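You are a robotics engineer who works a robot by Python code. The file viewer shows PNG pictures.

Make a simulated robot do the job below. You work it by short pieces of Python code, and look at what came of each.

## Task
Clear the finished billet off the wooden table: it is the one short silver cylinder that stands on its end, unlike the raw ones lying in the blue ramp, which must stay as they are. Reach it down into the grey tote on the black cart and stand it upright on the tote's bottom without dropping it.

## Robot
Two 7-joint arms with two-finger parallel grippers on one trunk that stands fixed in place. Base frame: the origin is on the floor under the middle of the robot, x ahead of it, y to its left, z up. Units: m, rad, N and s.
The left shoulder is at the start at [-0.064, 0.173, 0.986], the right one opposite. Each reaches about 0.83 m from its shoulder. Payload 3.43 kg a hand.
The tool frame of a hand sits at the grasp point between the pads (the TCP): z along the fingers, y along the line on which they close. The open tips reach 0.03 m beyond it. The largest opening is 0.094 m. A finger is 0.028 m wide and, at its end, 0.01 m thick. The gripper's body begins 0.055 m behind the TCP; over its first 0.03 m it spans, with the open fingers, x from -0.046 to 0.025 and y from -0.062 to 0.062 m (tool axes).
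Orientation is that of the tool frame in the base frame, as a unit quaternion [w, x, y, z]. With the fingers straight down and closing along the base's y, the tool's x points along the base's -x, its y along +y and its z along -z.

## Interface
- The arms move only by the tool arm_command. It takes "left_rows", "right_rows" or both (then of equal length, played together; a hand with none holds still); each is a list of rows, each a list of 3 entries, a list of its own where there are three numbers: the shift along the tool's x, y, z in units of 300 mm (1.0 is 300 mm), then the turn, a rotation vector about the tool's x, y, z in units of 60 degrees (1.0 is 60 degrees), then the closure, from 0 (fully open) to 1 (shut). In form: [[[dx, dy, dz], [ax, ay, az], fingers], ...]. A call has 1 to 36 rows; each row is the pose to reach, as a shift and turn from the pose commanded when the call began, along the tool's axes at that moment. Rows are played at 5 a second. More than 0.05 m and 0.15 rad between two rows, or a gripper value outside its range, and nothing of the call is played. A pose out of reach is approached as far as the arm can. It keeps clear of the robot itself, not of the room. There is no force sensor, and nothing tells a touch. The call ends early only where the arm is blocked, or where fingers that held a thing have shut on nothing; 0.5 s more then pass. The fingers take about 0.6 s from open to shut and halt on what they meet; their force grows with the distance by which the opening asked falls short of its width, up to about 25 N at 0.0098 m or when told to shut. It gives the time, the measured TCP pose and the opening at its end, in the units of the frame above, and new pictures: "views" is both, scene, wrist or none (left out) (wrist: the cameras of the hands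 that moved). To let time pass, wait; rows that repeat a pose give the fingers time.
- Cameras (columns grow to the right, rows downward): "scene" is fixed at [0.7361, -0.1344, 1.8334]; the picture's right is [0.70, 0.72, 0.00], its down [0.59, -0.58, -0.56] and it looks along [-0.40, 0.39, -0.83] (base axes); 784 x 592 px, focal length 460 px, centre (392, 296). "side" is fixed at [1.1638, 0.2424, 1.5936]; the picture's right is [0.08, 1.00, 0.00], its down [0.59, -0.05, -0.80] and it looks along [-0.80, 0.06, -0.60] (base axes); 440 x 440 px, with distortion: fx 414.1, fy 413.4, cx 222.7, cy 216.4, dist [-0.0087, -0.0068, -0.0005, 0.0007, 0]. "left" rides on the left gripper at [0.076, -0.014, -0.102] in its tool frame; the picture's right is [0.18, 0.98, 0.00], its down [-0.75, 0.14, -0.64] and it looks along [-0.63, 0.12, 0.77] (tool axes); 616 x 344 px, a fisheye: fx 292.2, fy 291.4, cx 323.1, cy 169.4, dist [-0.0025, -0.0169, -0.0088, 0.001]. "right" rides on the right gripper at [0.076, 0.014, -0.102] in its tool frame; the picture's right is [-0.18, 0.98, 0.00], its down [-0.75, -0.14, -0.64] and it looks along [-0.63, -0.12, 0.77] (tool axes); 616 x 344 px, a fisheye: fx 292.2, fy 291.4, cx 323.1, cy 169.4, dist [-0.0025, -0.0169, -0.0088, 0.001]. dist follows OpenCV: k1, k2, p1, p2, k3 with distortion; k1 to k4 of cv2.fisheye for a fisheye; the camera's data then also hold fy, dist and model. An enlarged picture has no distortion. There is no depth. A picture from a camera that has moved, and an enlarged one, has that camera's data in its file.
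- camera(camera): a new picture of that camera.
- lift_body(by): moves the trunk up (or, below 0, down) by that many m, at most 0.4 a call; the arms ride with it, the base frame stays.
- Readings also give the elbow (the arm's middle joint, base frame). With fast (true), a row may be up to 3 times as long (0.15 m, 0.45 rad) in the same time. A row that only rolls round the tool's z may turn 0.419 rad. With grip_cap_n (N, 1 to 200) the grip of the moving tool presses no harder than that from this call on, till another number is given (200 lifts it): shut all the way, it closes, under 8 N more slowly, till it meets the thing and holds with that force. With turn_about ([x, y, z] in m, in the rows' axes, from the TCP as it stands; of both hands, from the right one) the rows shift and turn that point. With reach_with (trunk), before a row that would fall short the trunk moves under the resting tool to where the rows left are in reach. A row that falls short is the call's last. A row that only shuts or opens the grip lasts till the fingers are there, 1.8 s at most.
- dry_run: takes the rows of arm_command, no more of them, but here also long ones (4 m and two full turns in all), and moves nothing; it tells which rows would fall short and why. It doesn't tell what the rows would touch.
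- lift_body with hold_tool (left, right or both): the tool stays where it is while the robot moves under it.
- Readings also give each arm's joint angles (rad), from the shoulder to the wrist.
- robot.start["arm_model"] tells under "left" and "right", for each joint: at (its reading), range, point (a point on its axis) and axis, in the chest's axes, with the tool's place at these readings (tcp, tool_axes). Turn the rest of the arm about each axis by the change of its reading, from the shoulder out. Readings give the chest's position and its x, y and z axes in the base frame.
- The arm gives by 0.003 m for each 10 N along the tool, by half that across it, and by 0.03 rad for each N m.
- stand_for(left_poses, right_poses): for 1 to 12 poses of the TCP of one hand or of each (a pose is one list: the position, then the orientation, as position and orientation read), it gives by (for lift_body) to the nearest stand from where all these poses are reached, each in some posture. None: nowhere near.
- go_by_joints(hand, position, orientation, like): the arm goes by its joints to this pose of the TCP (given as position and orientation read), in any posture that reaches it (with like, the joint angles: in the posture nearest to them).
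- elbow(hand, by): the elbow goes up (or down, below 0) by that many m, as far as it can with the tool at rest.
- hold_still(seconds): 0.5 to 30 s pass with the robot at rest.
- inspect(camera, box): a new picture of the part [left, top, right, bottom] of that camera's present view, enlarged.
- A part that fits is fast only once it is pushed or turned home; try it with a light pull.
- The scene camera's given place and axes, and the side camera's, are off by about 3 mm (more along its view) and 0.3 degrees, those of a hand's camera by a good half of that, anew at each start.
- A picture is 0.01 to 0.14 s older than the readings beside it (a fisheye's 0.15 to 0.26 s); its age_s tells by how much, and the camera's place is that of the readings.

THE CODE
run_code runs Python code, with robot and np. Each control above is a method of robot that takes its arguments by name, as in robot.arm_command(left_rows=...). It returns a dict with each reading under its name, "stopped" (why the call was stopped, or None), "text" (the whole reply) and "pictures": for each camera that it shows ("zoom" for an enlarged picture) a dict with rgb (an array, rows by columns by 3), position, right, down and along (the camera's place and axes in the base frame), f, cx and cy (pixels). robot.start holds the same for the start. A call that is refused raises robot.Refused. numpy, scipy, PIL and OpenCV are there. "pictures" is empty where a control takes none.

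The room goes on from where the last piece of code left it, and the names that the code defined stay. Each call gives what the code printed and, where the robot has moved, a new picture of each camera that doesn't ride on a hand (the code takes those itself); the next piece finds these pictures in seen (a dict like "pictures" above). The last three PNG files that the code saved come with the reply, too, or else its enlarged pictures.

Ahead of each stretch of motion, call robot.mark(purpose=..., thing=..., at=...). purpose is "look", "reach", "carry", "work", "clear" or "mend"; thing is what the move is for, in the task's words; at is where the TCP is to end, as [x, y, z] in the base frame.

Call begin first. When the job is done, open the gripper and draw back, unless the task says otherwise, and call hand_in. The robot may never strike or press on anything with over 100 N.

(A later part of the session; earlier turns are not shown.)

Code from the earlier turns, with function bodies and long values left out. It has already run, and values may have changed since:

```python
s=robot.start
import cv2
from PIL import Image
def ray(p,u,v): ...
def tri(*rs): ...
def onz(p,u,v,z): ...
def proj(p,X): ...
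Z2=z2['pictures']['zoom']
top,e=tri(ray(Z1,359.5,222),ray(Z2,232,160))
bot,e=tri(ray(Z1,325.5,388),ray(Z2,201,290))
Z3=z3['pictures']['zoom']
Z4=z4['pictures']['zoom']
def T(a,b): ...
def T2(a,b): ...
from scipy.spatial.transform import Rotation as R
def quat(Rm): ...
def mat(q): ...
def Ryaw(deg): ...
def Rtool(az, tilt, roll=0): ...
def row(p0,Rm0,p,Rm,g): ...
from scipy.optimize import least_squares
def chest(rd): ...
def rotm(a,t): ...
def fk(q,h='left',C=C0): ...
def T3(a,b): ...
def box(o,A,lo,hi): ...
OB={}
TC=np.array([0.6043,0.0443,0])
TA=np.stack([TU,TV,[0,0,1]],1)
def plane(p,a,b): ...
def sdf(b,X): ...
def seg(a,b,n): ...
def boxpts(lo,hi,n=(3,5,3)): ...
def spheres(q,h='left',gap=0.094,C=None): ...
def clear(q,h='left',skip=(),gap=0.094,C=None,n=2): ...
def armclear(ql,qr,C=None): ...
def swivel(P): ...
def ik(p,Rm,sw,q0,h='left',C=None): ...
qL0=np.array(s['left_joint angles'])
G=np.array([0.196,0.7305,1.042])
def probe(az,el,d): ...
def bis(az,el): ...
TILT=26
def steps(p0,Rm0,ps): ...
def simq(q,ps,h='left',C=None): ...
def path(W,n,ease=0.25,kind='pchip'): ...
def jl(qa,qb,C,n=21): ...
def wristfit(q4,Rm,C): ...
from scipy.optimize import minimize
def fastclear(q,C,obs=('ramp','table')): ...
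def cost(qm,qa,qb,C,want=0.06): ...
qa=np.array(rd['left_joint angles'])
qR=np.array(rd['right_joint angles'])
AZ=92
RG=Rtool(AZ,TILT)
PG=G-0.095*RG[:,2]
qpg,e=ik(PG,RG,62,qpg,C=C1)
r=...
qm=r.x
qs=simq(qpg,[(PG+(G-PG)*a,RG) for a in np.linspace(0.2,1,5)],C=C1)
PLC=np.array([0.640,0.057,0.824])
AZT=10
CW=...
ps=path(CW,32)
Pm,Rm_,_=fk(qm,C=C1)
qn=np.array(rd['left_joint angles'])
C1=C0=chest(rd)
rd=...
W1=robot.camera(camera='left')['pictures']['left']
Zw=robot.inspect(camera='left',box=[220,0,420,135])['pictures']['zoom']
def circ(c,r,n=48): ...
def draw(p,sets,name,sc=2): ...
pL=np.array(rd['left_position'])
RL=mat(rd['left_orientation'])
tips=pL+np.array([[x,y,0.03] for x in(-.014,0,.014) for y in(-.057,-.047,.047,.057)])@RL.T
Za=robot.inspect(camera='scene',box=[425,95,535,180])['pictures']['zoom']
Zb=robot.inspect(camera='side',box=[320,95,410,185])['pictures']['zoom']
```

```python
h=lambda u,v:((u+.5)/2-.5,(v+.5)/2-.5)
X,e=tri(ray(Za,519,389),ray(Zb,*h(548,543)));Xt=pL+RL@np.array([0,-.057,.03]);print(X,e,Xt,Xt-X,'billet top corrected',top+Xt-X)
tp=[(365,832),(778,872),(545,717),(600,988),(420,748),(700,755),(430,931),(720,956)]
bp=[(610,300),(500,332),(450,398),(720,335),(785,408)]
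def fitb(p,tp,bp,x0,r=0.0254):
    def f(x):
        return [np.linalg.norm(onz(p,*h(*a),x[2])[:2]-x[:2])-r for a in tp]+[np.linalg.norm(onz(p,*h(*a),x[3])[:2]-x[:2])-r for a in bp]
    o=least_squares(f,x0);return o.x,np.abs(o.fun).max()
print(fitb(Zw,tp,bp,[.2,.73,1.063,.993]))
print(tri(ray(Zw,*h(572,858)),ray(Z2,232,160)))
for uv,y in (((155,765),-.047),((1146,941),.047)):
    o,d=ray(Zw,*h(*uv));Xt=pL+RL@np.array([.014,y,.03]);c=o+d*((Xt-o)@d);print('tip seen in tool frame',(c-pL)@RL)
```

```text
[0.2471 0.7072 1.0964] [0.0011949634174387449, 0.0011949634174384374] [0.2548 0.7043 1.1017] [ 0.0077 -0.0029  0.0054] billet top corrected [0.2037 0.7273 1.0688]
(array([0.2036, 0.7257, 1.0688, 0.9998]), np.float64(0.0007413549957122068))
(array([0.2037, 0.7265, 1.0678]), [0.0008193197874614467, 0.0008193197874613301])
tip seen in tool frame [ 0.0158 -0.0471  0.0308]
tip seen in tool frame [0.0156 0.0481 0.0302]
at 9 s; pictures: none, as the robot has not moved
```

```python
G=np.array([0.2036,0.7268,1.045]);ZT=0.999
cur=[PG.copy(),RG.copy()]
def play(ps,g,views='none',**kw):
    gs=g if hasattr(g,'__len__') else [g]*len(ps)
    r=robot.arm_command(left_rows=[row(cur[0],cur[1],p,Rm,gg) for (p,Rm),gg in zip(ps,gs)],views=views,**kw)
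    cur[0]=np.array(ps[-1][0]);cur[1]=ps[-1][1].copy()
    print(r['t'],r['stopped'],r['left_position'],'err',np.array(r['left_position'])-cur[0],R.from_matrix(mat(r['left_orientation'])@cur[1].T).as_rotvec(),r['left_finger_gap'],r['left_joint angles'],r['left_elbow'],r['chest position'])
    return r
robot.mark(purpose='reach',thing='finished billet',at=[float(v) for v in G])
rd=play(path([[*PG,AZ,TILT],[*((PG+G)/2+[0.002,-0.001,0]),AZ,TILT],[*G,AZ,TILT]],7,0.45),0)
if rd['stopped'] is None and np.linalg.norm(np.array(rd['left_position'])-G)<0.004:
    rd=play([(G,RG)],1,views='wrist');print(rd['text'])
    rg=rd
Wg=robot.camera(camera='left')['pictures']['left'];Image.fromarray(Wg['rgb']).resize((1232,688)).save('l.png')
Za=robot.inspect(camera='scene',box=[425,105,535,190])['pictures']['zoom'];Zb=robot.inspect(camera='side',box=[320,105,410,195])['pictures']['zoom']
draw(Za,[],'za.png',1);draw(Zb,[],'zb.png',2)
```

```text
11.0 None [0.2024, 0.7273, 1.047] err [-0.0012  0.0005  0.002 ] [-0.0002 -0.0021 -0.0006] 0.094 [0.258, 0.791, -1.663, 1.23, 0.962, 1.079, -0.044] [0.2013, 0.3391, 1.2211] [-0.0553, -0.0013, 1.0578]
12.1 None [0.2028, 0.7273, 1.0472] err [-0.0008  0.0005  0.0022] [-0.0012 -0.0032 -0.0022] 0.0543 [0.258, 0.791, -1.663, 1.23, 0.96, 1.077, -0.044] [0.1966, 0.3387, 1.223] [-0.0551, -0.0014, 1.0578]
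t: 12.1
left_position: [0.2028, 0.7273, 1.0472]
left_orientation: [-0.157, 0.7, -0.677, -0.16]
left_finger_gap: 0.0543
left_joint angles: [0.258, 0.791, -1.663, 1.23, 0.96, 1.077, -0.044]
left_elbow: [0.1966, 0.3387, 1.223]
right_position: [0.3353, -0.2898, 1.2612]
right_orientation: [-0.001, 0.39, 0.921, -0.002]
right_finger_gap: 0.0938
right_joint angles: [-0.412, 0.087, -0.325, 1.148, -0.344, 1.845, 0.77]
right_elbow: [0.0587, -0.2709, 1.353]
left joints allow a turn about the tool's z of: [3.491, -3.142]
trunk travel left (down, up): [-0.329, 0.007]
chest position: [-0.0551, -0.0014, 1.0578]
chest axes: [[0.9968, 0.0, -0.0797], [0.0, 1.0, 0.0], [0.0797, 0.0, 0.9968]]
at 12 s; pictures: scene, side, l.png, za.png, zb.png
```

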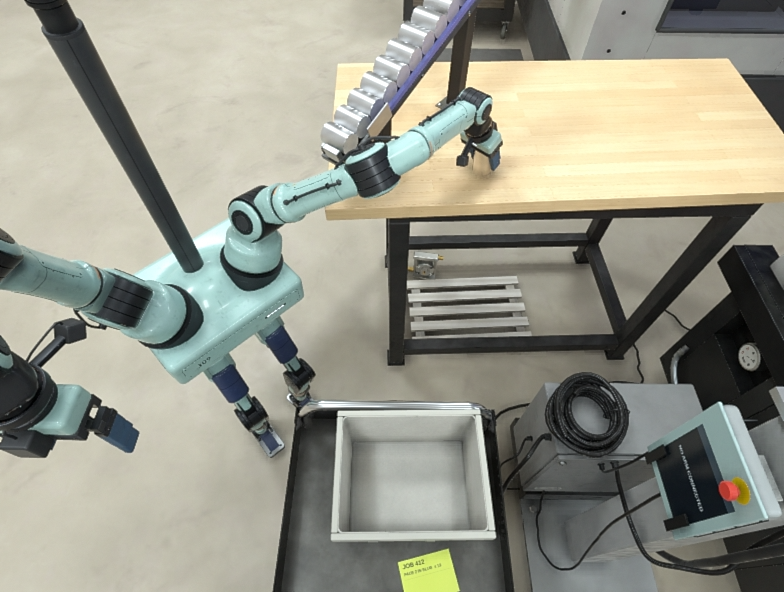

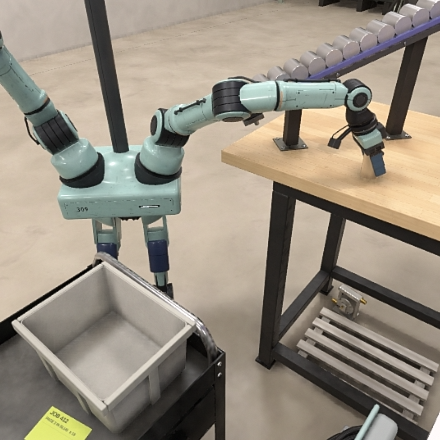

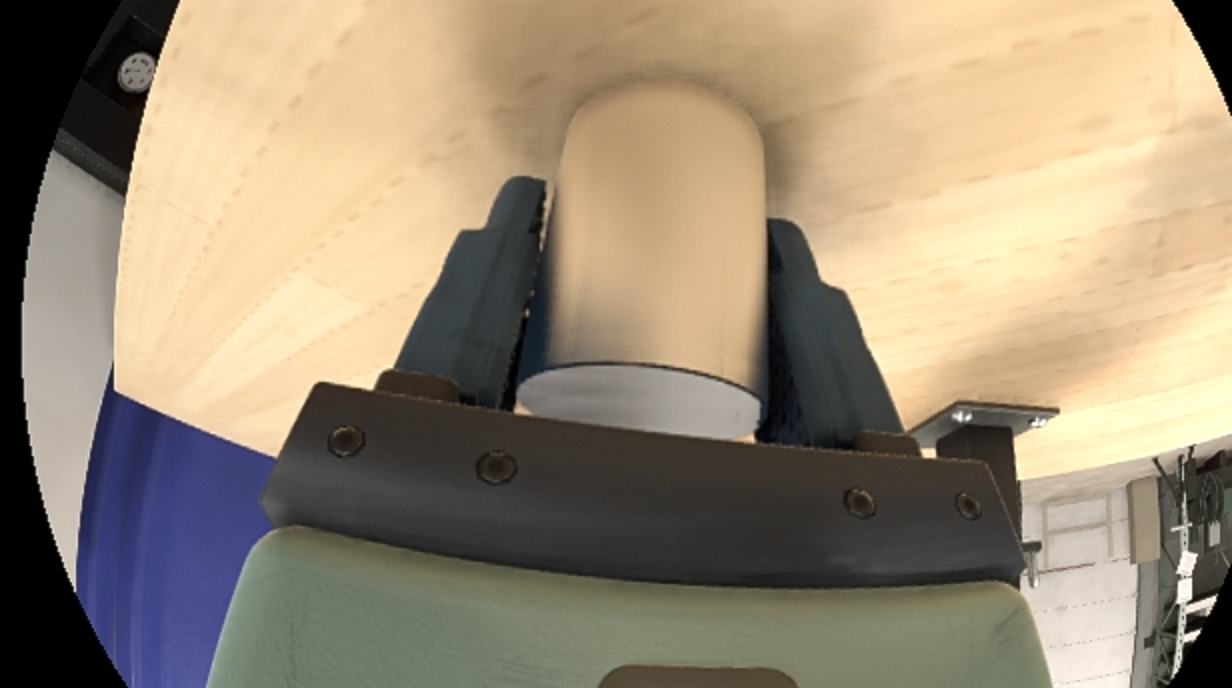

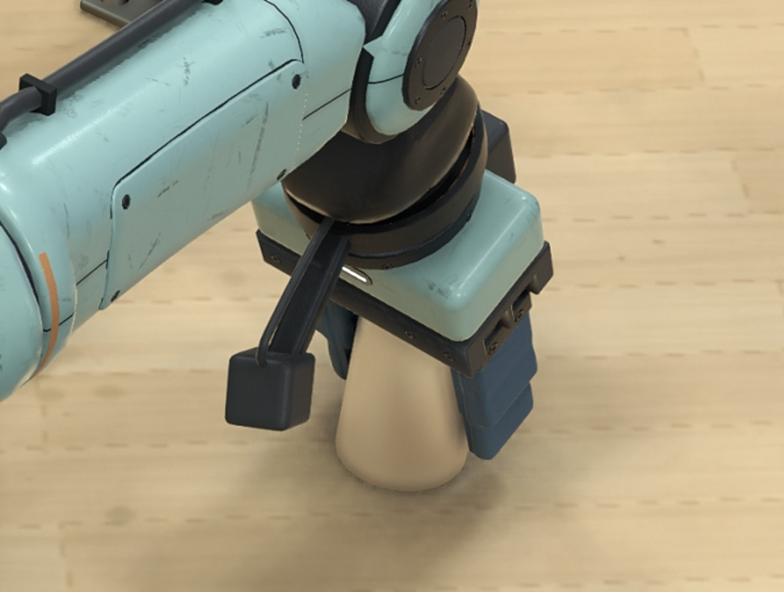

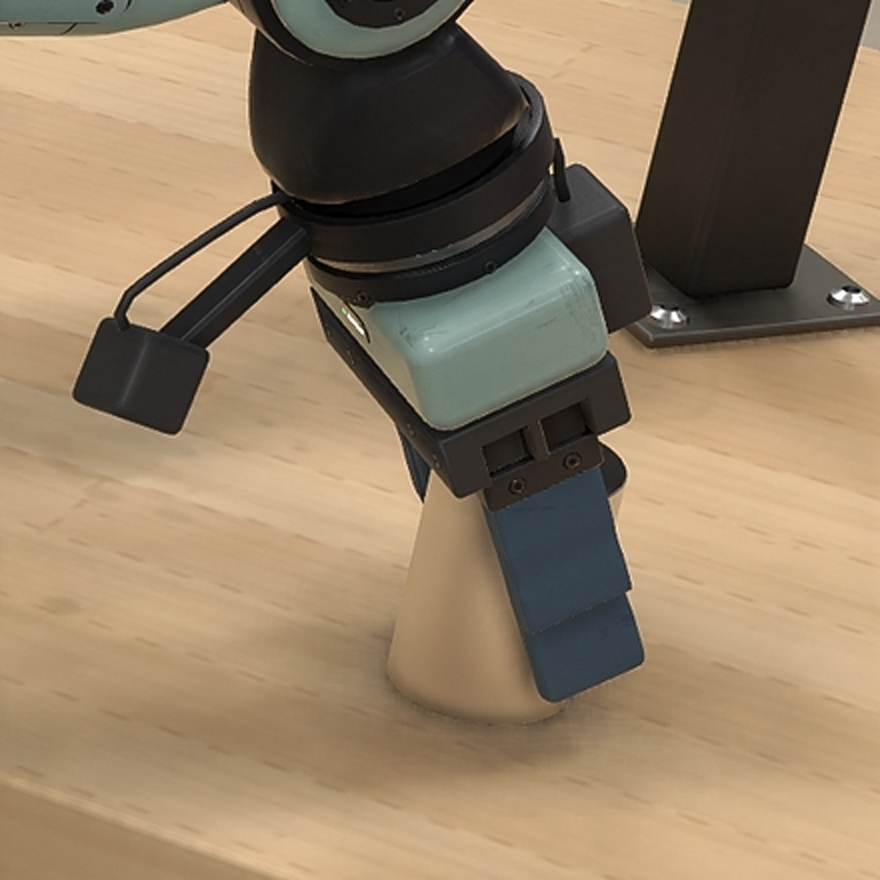

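```python
r=robot.inspect(camera='left',box=[220,30,430,235]);print(r['text'],list(r.keys()));Zg=r['pictures']['zoom']
draw(Zg,[(circ([0.2036,0.7268,1.0688],0.0254),(255,0,0)),(circ([0.2036,0.7268,0.999],0.0254),(0,160,0))],'zw.png')
r=robot.camera(camera='left');print(r['text'])
```

```text
2.56 times; it has an f, cx and cy of its own ['stopped', 'text', '2.56 times; it has an f, cx and cy of its own', 'pictures']
taken
at 12 s; pictures: zw.png
```

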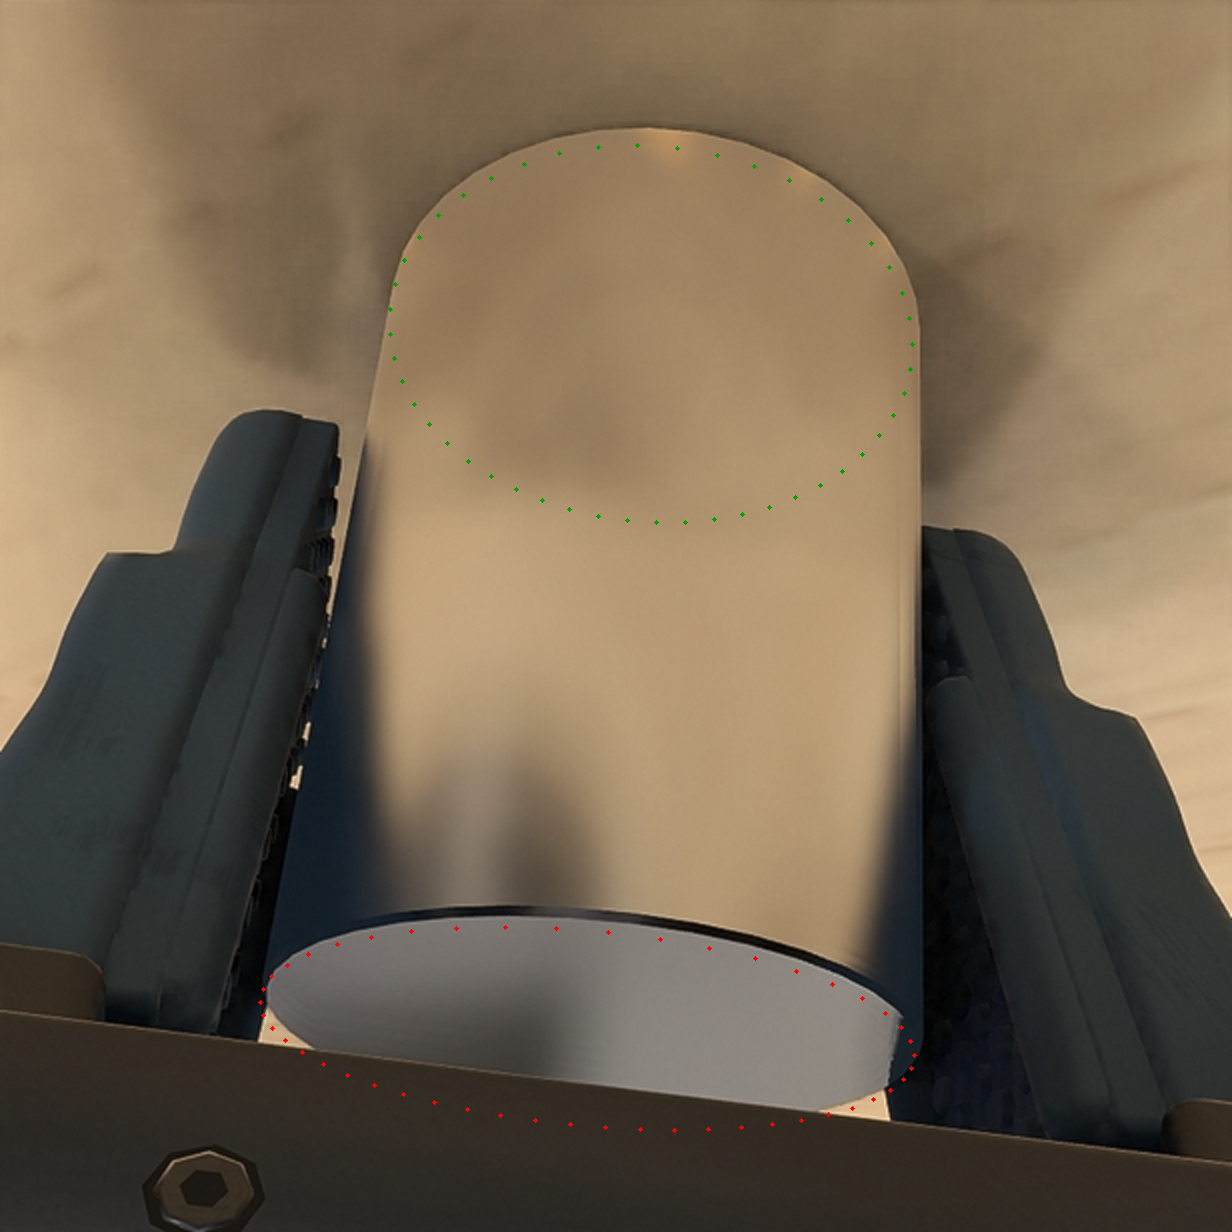

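```python
PLC=np.array([0.645,0.055,0.828])
robot.mark(purpose='carry',thing='finished billet',at=[float(v) for v in PLC])
rd=play([(G+[0,0,dz],RG) for dz in (0.002,0.007,0.013)],1)
Zg2=robot.inspect(camera='left',box=[220,30,430,235])['pictures']['zoom']
Image.fromarray(np.hstack([Zg['rgb'],Zg2['rgb']])).save('zw.png')
Zb=robot.inspect(camera='side',box=[320,105,410,195])['pictures']['zoom'];draw(Zb,[],'zb.png',2)
```

```text
13.3 None [0.2032, 0.7275, 1.0582] err [-0.0004  0.0007  0.0002] [-0.0012 -0.0032 -0.0022] 0.0543 [0.258, 0.775, -1.672, 1.206, 0.944, 1.101, -0.031] [0.1948, 0.3372, 1.2253] [-0.055, -0.001, 1.0578]
at 13 s; pictures: scene, side, zw.png, zb.png
```

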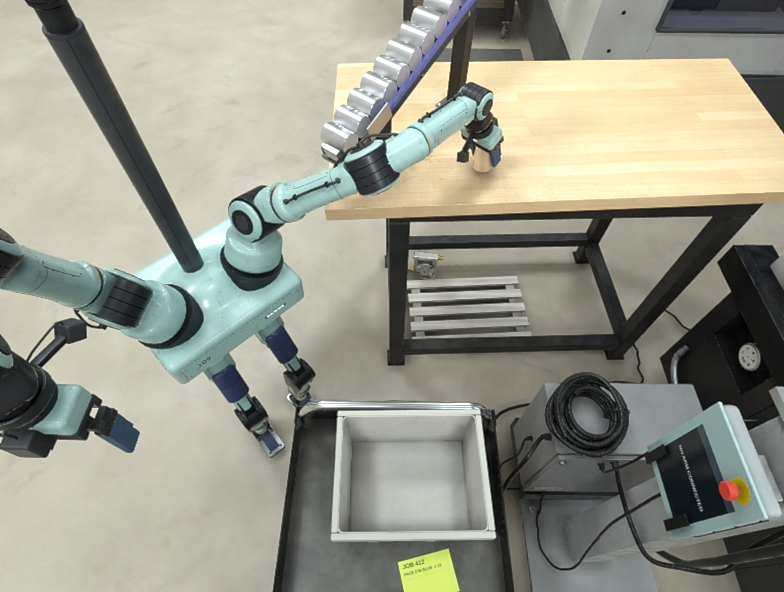

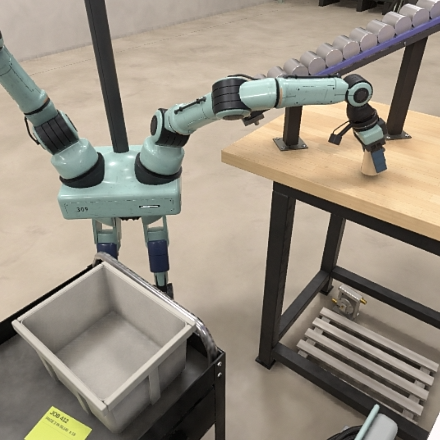

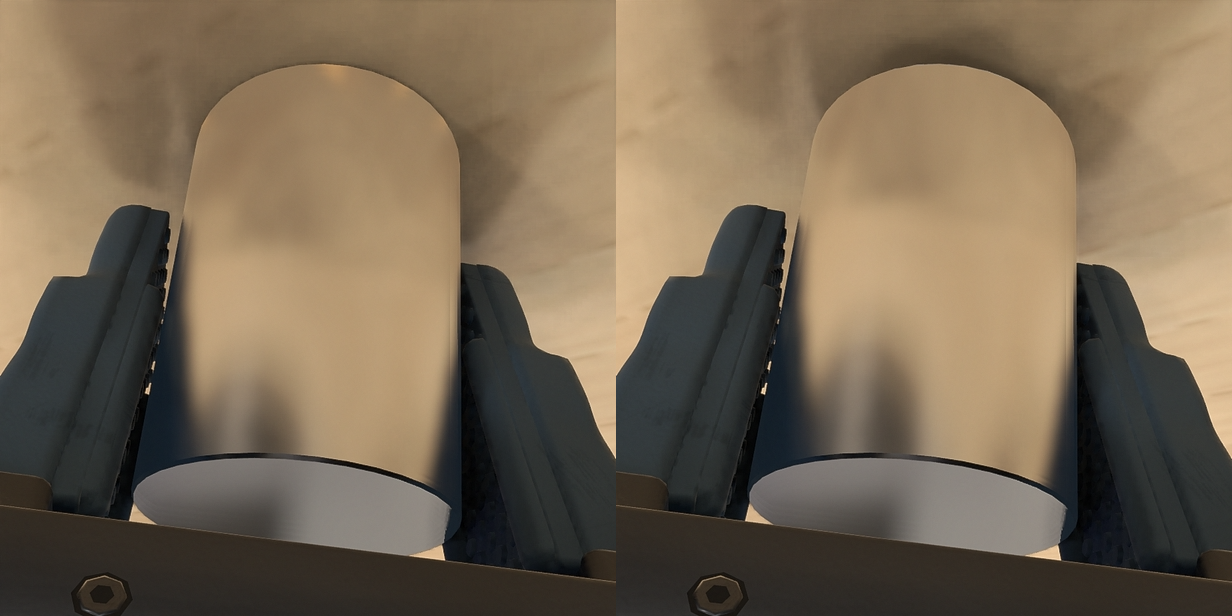

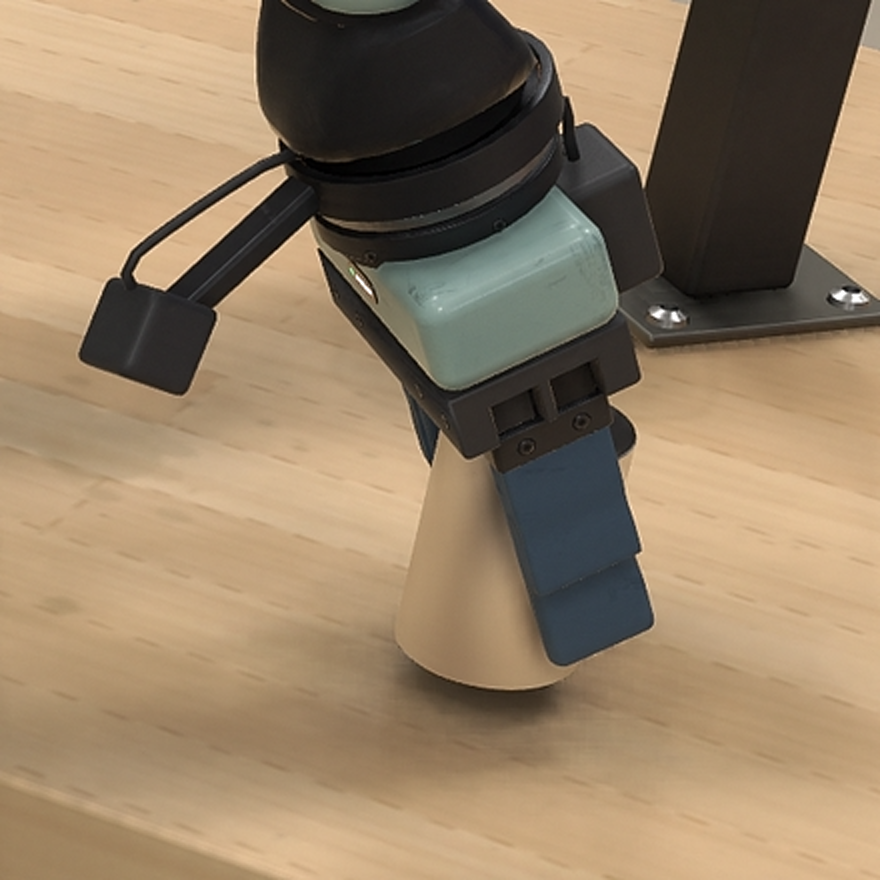

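```python
C1=C0=chest(rd);AZT=12
CW=[[*cur[0],AZ,TILT],[0.212,0.714,1.092,AZ-1,TILT],[0.30,0.63,1.105,76,TILT],[0.47,0.39,1.09,45,TILT],[0.57,0.17,1.055,21,TILT],[0.616,0.06,1.005,AZT,TILT]]
ps=path(CW,26,0.3);print(steps(cur[0],cur[1],ps))
Q=simq(rd['left_joint angles'],ps,C=C1)
print([clear(q,gap=0.054,skip=[('fing','table')],n=1)[0] for q in Q[::3]],Q[-1])
d=robot.dry_run(left_rows=[row(cur[0],cur[1],p,Rm,1) for p,Rm in ps])['text'];print(d)
if 'every row' in d:
    robot.mark(purpose='carry',thing='finished billet',at=[float(v) for v in PLC])
    rd=play(ps,1)
    W2=robot.camera(camera='left')['pictures']['left']
    rim=np.vstack([seg(TC+TA@np.array(a),TC+TA@np.array(b),14) for a,b in (([-.146,.116,.923],[.146,.116,.923]),([.146,.116,.923],[.146,-.116,.923]),([.146,-.116,.923],[-.146,-.116,.923]),([-.146,-.116,.923],[-.146,.116,.923]))])
    draw(W2,[(rim,(255,0,0))],'l.png')
    pL=np.array(rd['left_position']);RL=mat(rd['left_orientation'])
    u,v=proj(s['pictures']['scene'],pL)[0];Za2=robot.inspect(camera='scene',box=[int(u-80),int(v-85),int(u+80),int(v+35)])['pictures']['zoom']
    u,v=proj(s['pictures']['side'],pL)[0];Zb2=robot.inspect(camera='side',box=[int(u-60),int(v-80),int(u+60),int(v+40)])['pictures']['zoom']
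    g=rd['left_finger_gap']/2
    tips=pL+np.array([[x,y,0.03] for x in(-.014,0,.014) for y in(-g-.01,-g,g,g+.01)])@RL.T
    draw(Za2,[(tips,(255,0,0))],'za.png',1);draw(Zb2,[(tips,(255,0,0))],'zb.png',2)
```

```text
(np.float64(0.04107164933448994), 0.08973978711022759)
[(0.066, 'upper', 'ramp'), (0.08, 'upper', 'ramp'), (0.12, 'upper', 'ramp'), (0.126, 'upper', 'table'), (0.126, 'upper', 'table'), (0.126, 'upper', 'table'), (0.106, 'fing', 'w1'), (0.077, 'fing', 'w1'), (0.079, 'fing', 'w1')] [-0.7936  1.3138 -1.5246  0.949   0.9945  1.0883  0.0212]
every row is in reach
18.9 None [0.6167, 0.0611, 1.0035] err [ 0.0007  0.0011 -0.0015] [-0.0008  0.0013 -0.0018] 0.0543 [-0.789, 1.306, -1.503, 0.941, 0.972, 1.082, 0.03] [0.2297, 0.0196, 1.1808] [-0.0551, -0.0014, 1.0577]
at 19 s; pictures: scene, side, l.png, za.png, zb.png
```

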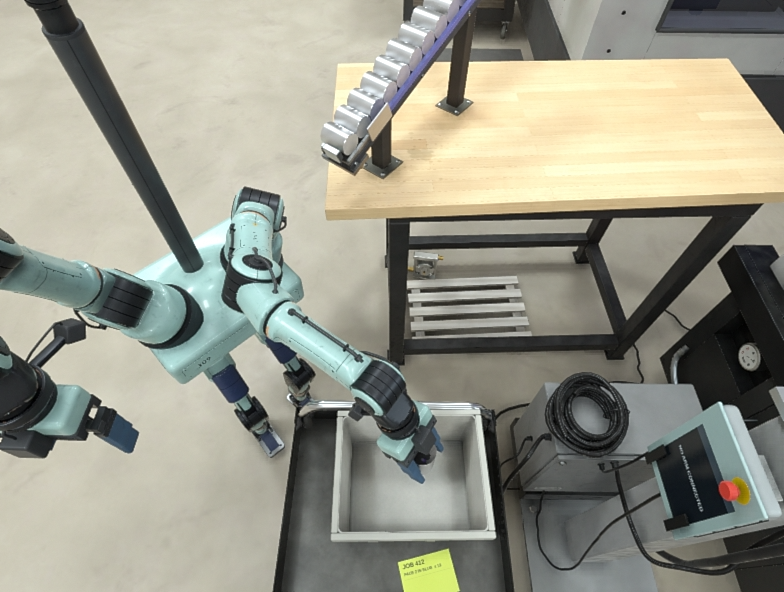

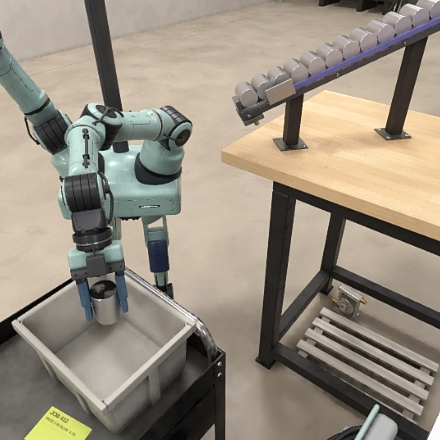

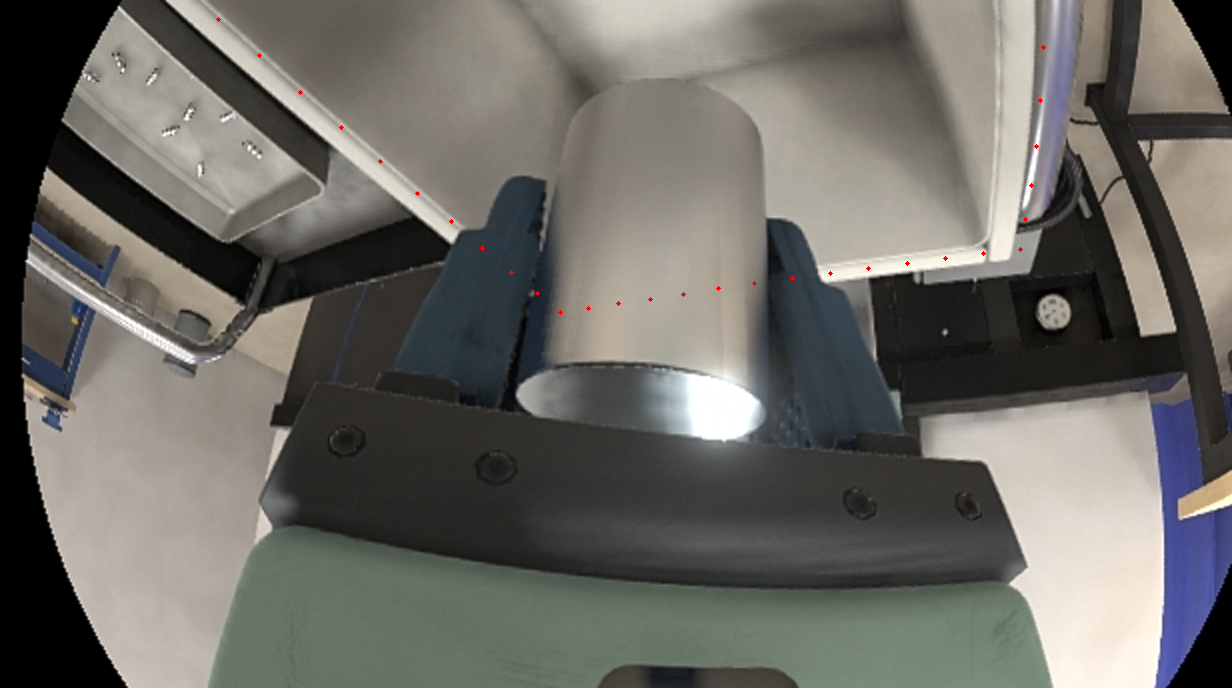

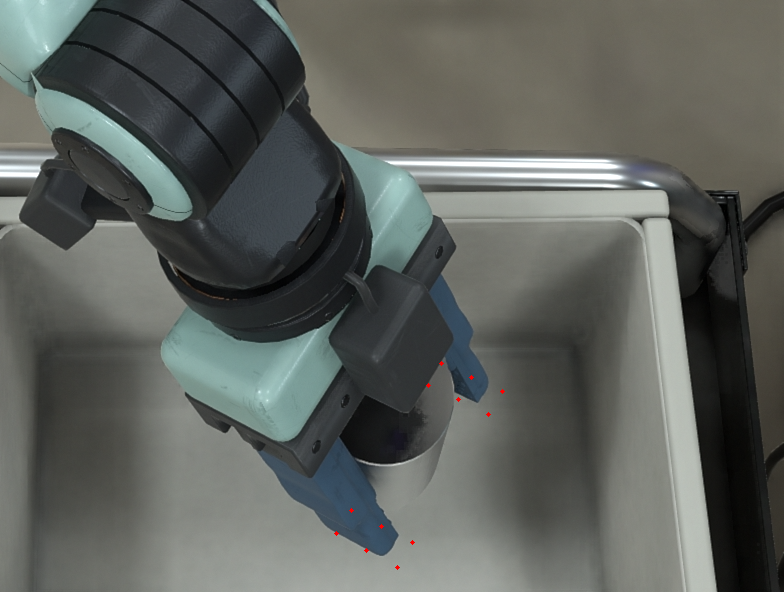

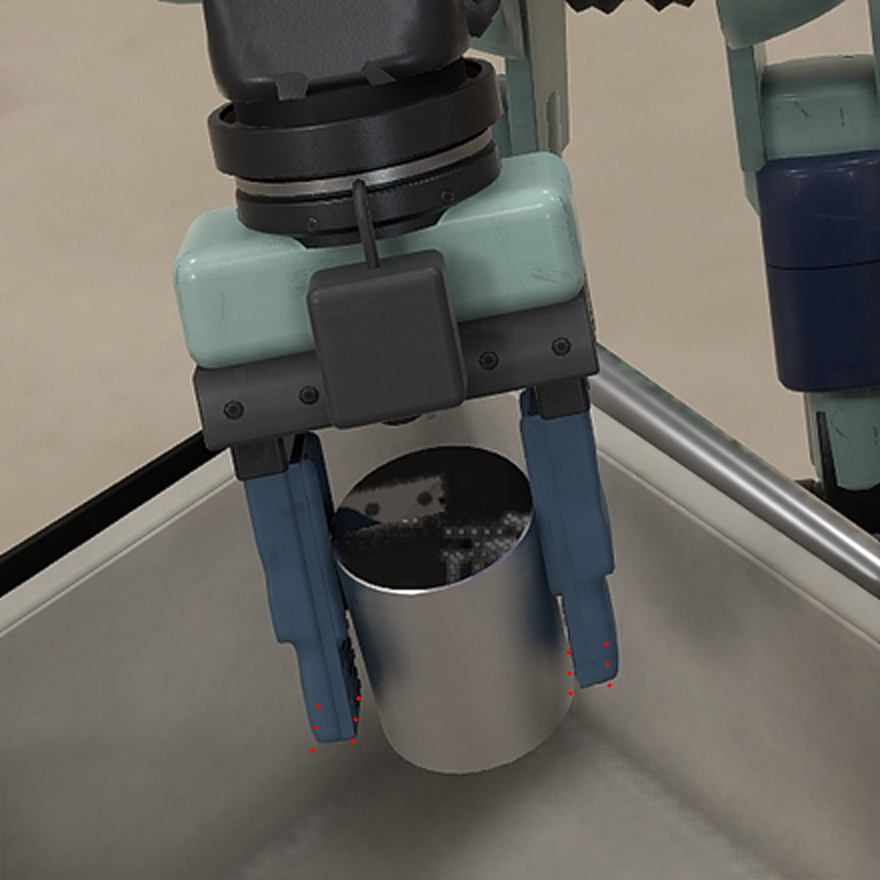

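```python
pg=np.array(rg['left_position']);Rg=mat(rg['left_orientation'])
bt_tool=(np.array([0.2036,0.7265,1.0686])-pg)@Rg;bb_tool=(np.array([0.2036,0.7265,0.9988])-pg)@Rg
X,e=tri(ray(Za2,382,393),ray(Zb2,*h(433,519)));print('billet top',pL+RL@bt_tool-X,e)
A_,e=tri(ray(Za2,316,446),ray(Zb2,*h(234,410)));B_,e2=tri(ray(Za2,439,251),ray(Zb2,*h(561,346)));print('screws',(A_-pL)@RL,(B_-pL)@RL,e,e2)
A_,e=tri(ray(Za2,391,547),ray(Zb2,*h(335,741)));B_,e2=tri(ray(Za2,483,393),ray(Zb2,*h(598,684)));print('tips',pL+RL@np.array([-.0135,0,.0295])-(A_+B_)/2,e,e2)
# tote corner by hand camera
print('TR outer',tri(ray(W2,*h(1012,261)),ray(Z4,*h(749,422))),tri(ray(W2,*h(1012,261)),ray(Z3,629,88)))
print('TR bottom',tri(ray(W2,*h(905,33)),ray(Z3,577,179)))
for z in (0.923,0.927,0.93):
    print(z,[(onz(W2,*h(*a),z)-TC)@TA for a in ((1012,261),(1034,20),(830,282),(450,238),(175,12))])
```

```text
billet top [ 0.0064 -0.0008  0.0033] [3.949781604258954e-05, 3.9497816042532327e-05]
screws [-0.0181 -0.0381 -0.0626] [-0.018   0.0408 -0.0629] [0.0002622255465862575, 0.00026222554658625915] [0.00025146578936781187, 0.0002514657893678992]
tips [ 0.0051 -0.0001  0.0052] [0.0002875184422080552, 0.00028751844220817254] [5.6046080893122894e-05, 5.604608089313224e-05]
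TR outer (array([0.6244, 0.229 , 0.9285]), [0.001573130485475629, 0.0015731304854756166]) (array([0.6222, 0.2258, 0.9305]), [0.0017778077452792276, 0.0017778077452792248])
TR bottom (array([0.6229, 0.1966, 0.7916]), [0.002203978194864664, 0.0022039781948645994])
0.923 [array([0.1559, 0.1132, 0.923 ]), array([0.0232, 0.1127, 0.923 ]), array([0.1542, 0.0256, 0.923 ]), array([ 0.0662, -0.1256,  0.923 ]), array([-0.0954, -0.1289,  0.923 ])]
0.927 [array([0.1491, 0.1115, 0.927 ]), array([0.0201, 0.111 , 0.927 ]), array([0.1474, 0.0264, 0.927 ]), array([ 0.0619, -0.1204,  0.927 ]), array([-0.095 , -0.1236,  0.927 ])]
0.93 [array([0.1439, 0.1102, 0.93  ]), array([0.0179, 0.1098, 0.93  ]), array([0.1423, 0.027 , 0.93  ]), array([ 0.0587, -0.1165,  0.93  ]), array([-0.0947, -0.1196,  0.93  ])]
at 19 s; pictures: none, as the robot has not moved
```

```python
TC=np.array([0.6095,0.0425,0])
OB['w1']=box(TC,TA,[-.147,.102,.772],[.147,.117,.929]);OB['w2']=box(TC,TA,[-.147,-.117,.772],[.147,-.102,.929])
OB['w3']=box(TC,TA,[.131,-.117,.772],[.147,.117,.929]);OB['w4']=box(TC,TA,[-.147,-.117,.772],[-.131,.117,.929]);OB['handle']=box(TC,TA,[-.23,.123,.772],[.19,.15,.92])
C1=C0=chest(rd);S1=fk(qL0,C=C1)[0][1];res=[]
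for x in (0.635,0.642,0.65):
  for y in (0.042,0.05,0.058):
    for az in (4,8,12):
        p=np.array([x,y,0.829]);Rm=Rtool(az,TILT);d=np.linalg.norm(p-0.205*Rm[:,2]-S1)
        q,e=ik(p,Rm,60,np.array([-0.6,1.6,-1.5,0.8,1.2,0.9,0]),C=C1)
        res.append((clear(q,gap=0.075,n=3),x,y,az,float(round(d,3))))
res=[r for r in res if r[4]<0.606];res.sort(key=lambda r:-r[0][0][0])
for r in res[:4]: print(r)
_,x,y,AZP,_=res[0];PLC=np.array([x,y,0.829]);RP=Rtool(AZP,TILT)
ps=path([[*cur[0],AZT,TILT],[x-0.008,y+0.002,0.93,AZP,TILT],[x,y,0.865,AZP,TILT],[x,y,0.841,AZP,TILT]],11,(0.3,0.5));print(steps(cur[0],cur[1],ps))
Q=simq(rd['left_joint angles'],ps,C=C1);cl=[clear(q,gap=0.054,n=1)[0] for q in Q];print(cl,Q[-1])
d=robot.dry_run(left_rows=[row(cur[0],cur[1],p,Rm,1) for p,Rm in ps])['text'];print(d)
def look():
    Zg3=robot.inspect(camera='left',box=[220,30,430,235])['pictures']['zoom']
    W=robot.camera(camera='left')['pictures']['left'];draw(W,[],'l.png')
    p=np.array(rd['left_position'])
    u,v=proj(s['pictures']['scene'],PLC)[0];A=robot.inspect(camera='scene',box=[int(u-50),int(v-42),int(u+50),int(v+33)])['pictures']['zoom']
    u,v=proj(s['pictures']['side'],PLC)[0];B=robot.inspect(camera='side',box=[int(u-37),int(v-37),int(u+37),int(v+37)])['pictures']['zoom']
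    draw(A,[],'za.png',1);draw(B,[],'zb.png',2)
    return Zg3,W,A,B
if 'every row' in d and min(cl)[0]>0.018:
    robot.mark(purpose='carry',thing='finished billet',at=[float(v) for v in PLC])
    rd=play(ps,1);L1=look();r1=rd
```

```text
([(0.026, 'body', 'w1'), (0.027, 'cam', 'w4'), (0.027, 'fing', 'w2')], 0.642, 0.05, 12, 0.598)
([(0.026, 'body', 'w1'), (0.026, 'fing', 'w2'), (0.029, 'body', 'w2')], 0.65, 0.058, 12, 0.604)
([(0.024, 'body', 'w1'), (0.027, 'fing', 'w2'), (0.032, 'body', 'w2')], 0.65, 0.058, 8, 0.601)
([(0.023, 'fing', 'w2'), (0.027, 'body', 'w1'), (0.03, 'body', 'w2')], 0.642, 0.042, 4, 0.595)
(np.float64(0.021373526645054666), 0.0)
[(0.073, 'fing', 'w1'), (0.067, 'fing', 'w2'), (0.053, 'fing', 'w2'), (0.045, 'fing', 'w2'), (0.042, 'fing', 'w2'), (0.039, 'body', 'w1'), (0.031, 'cam', 'w4'), (0.027, 'cam', 'w4'), (0.027, 'cam', 'w4'), (0.027, 'cam', 'w4'), (0.027, 'cam', 'w4')] [-0.6219  1.5586 -1.3981  0.8216  1.0673  0.8626  0.0861]
every row is in reach
21.5 None [0.6434, 0.0501, 0.8399] err [ 0.0014  0.0001 -0.0011] [-0.0008  0.0013 -0.0018] 0.0543 [-0.613, 1.56, -1.391, 0.803, 1.054, 0.864, 0.098] [0.2627, 0.0264, 1.0854] [-0.0558, -0.0012, 1.0589]
at 21 s; pictures: scene, side, l.png, za.png, zb.png
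```

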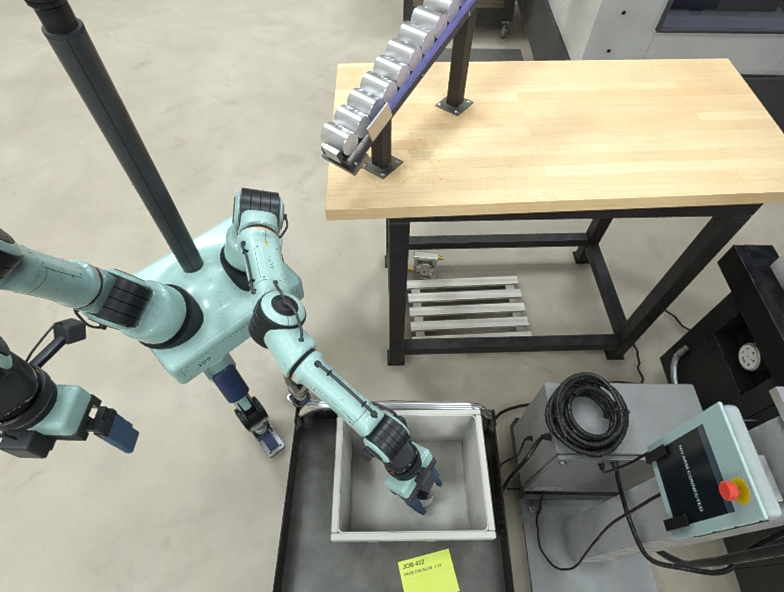

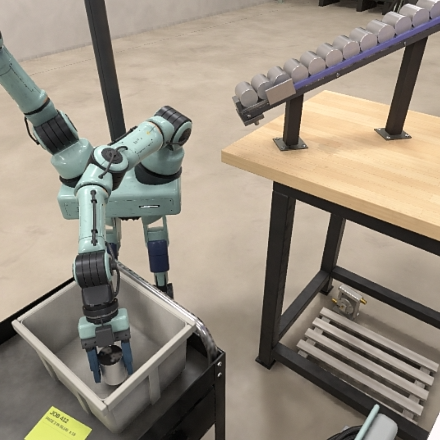

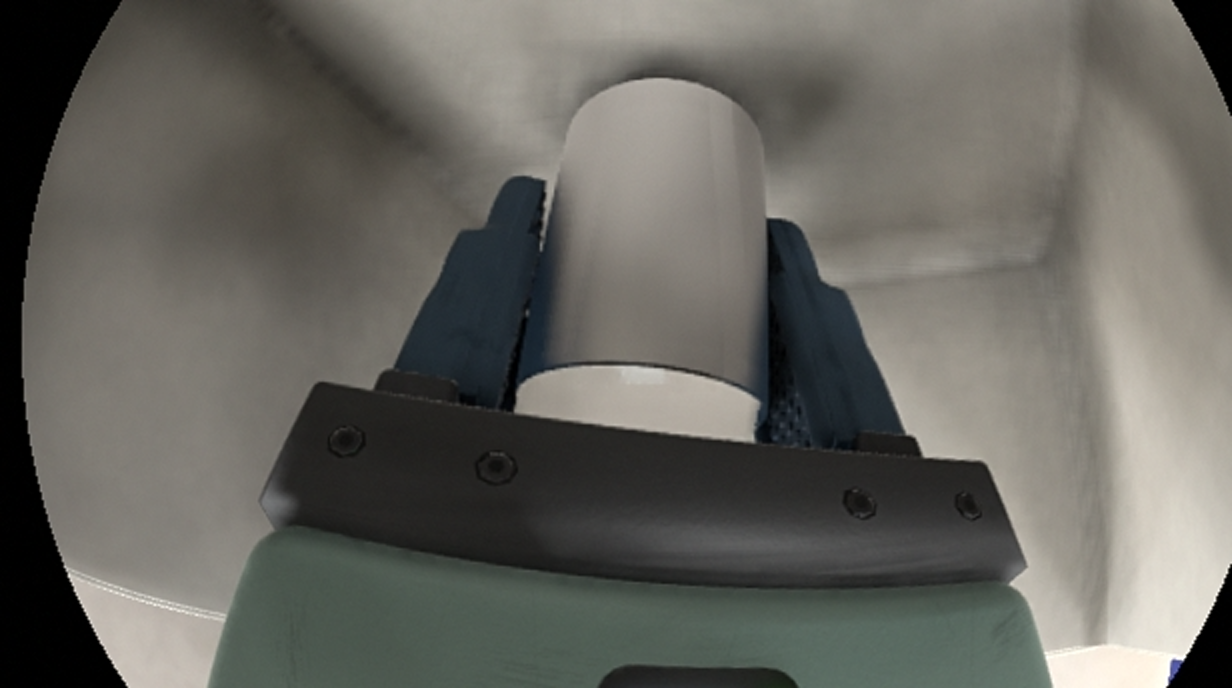

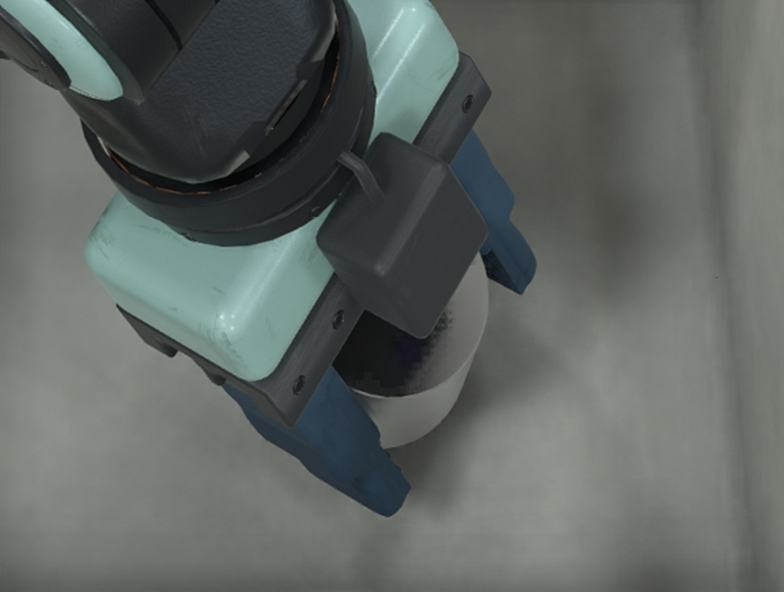

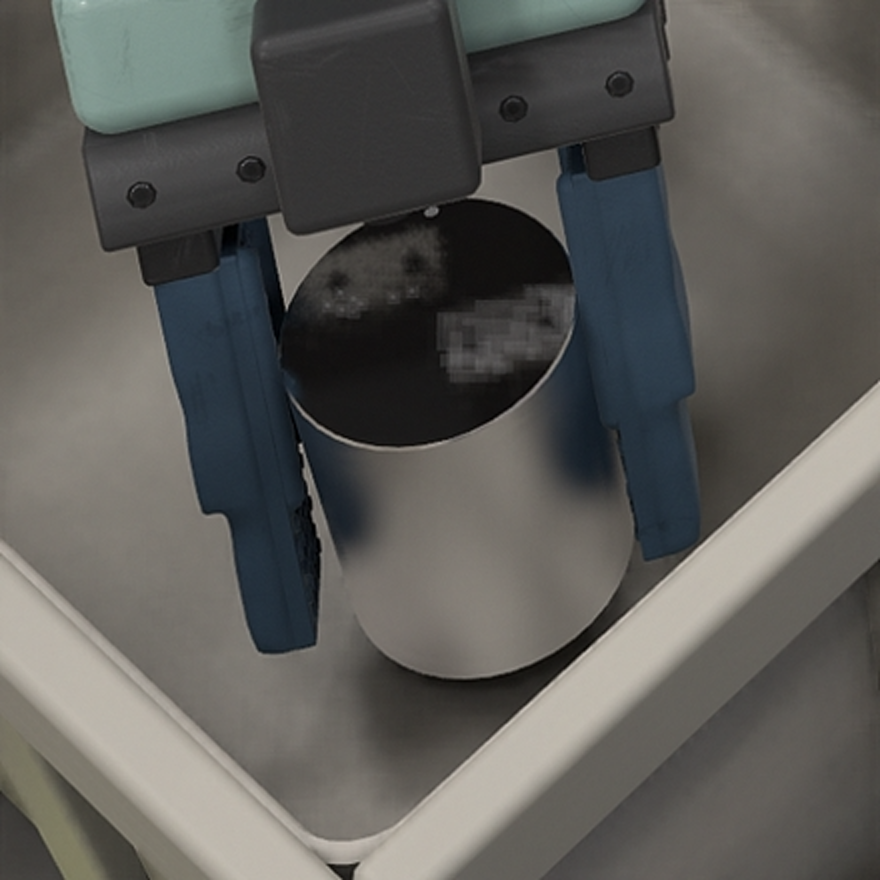

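```python
_,W3,A3,B3=L1;pL=np.array(rd['left_position']);RL=mat(rd['left_orientation'])
A_,e=tri(ray(A3,299,384),ray(B3,*h(141,195)));B_,e2=tri(ray(A3,468,103),ray(B3,*h(619,84)));print('screws',(A_-pL)@RL,(B_-pL)@RL,e,e2)
tpB=[(280,355),(577,295),(400,448),(470,199),(330,432),(520,400),(320,262)];tpA=[(488,300),(380,397),(440,384),(470,355)]
bpB=[(465,680),(380,645),(560,652),(615,595)];bpA=[(390,447),(425,436),(452,408)]
def f(x):
    r=x[4];o=[]
    for p,pts,z,hh in ((B3,tpB,x[2],h),(A3,tpA,x[2],None),(B3,bpB,x[3],h),(A3,bpA,x[3],None)):
        o+=[np.linalg.norm(onz(p,*(hh(*a) if hh else a),z)[:2]-x[:2])-r for a in pts]
    return o
o=least_squares(f,[.64,.05,.856,.786,.0254]);print(o.x,np.abs(o.fun).max(),pL+RL@bb_tool)
print('bottom corner',tri(ray(W3,*h(1045,262)),ray(W2,*h(905,33))))
print('axis',RL@Rg.T@[0,0,1])
```

```text
screws [-0.0175 -0.037  -0.0617] [-0.0173  0.0421 -0.0617] [0.00042346072598092405, 0.00042346072598087233] [0.0002563951176385307, 0.00025639511763841027]
[0.6358 0.0512 0.8574 0.7861 0.0251] 0.0004969510645227056 [0.6427 0.0493 0.7915]
bottom corner (array([0.6267, 0.1991, 0.7842]), [0.00011434815552484043, 0.00011434815552490602])
axis [ 0.0007 -0.0026  1.    ]
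at 21 s; pictures: none, as the robot has not moved
```

```python
robot.mark(purpose='carry',thing='finished billet',at=[0.642,0.05,0.828])
rd=play([(np.array([0.642,0.05,z]),RP) for z in (0.838,0.834,0.831,0.829,0.828)],1);L2=look()
Image.fromarray(np.hstack([L1[0]['rgb'],L2[0]['rgb']])).save('zw.png')
```

```text
22.5 None [0.6414, 0.0499, 0.829] err [-0.0006 -0.0001  0.001 ] [-0.0008  0.0013 -0.0018] 0.0543 [-0.609, 1.588, -1.424, 0.803, 1.105, 0.862, 0.086] [0.2637, 0.0215, 1.0774] [-0.0566, 0.0, 1.0577]
at 23 s; pictures: scene, side, za.png, zb.png, zw.png
```

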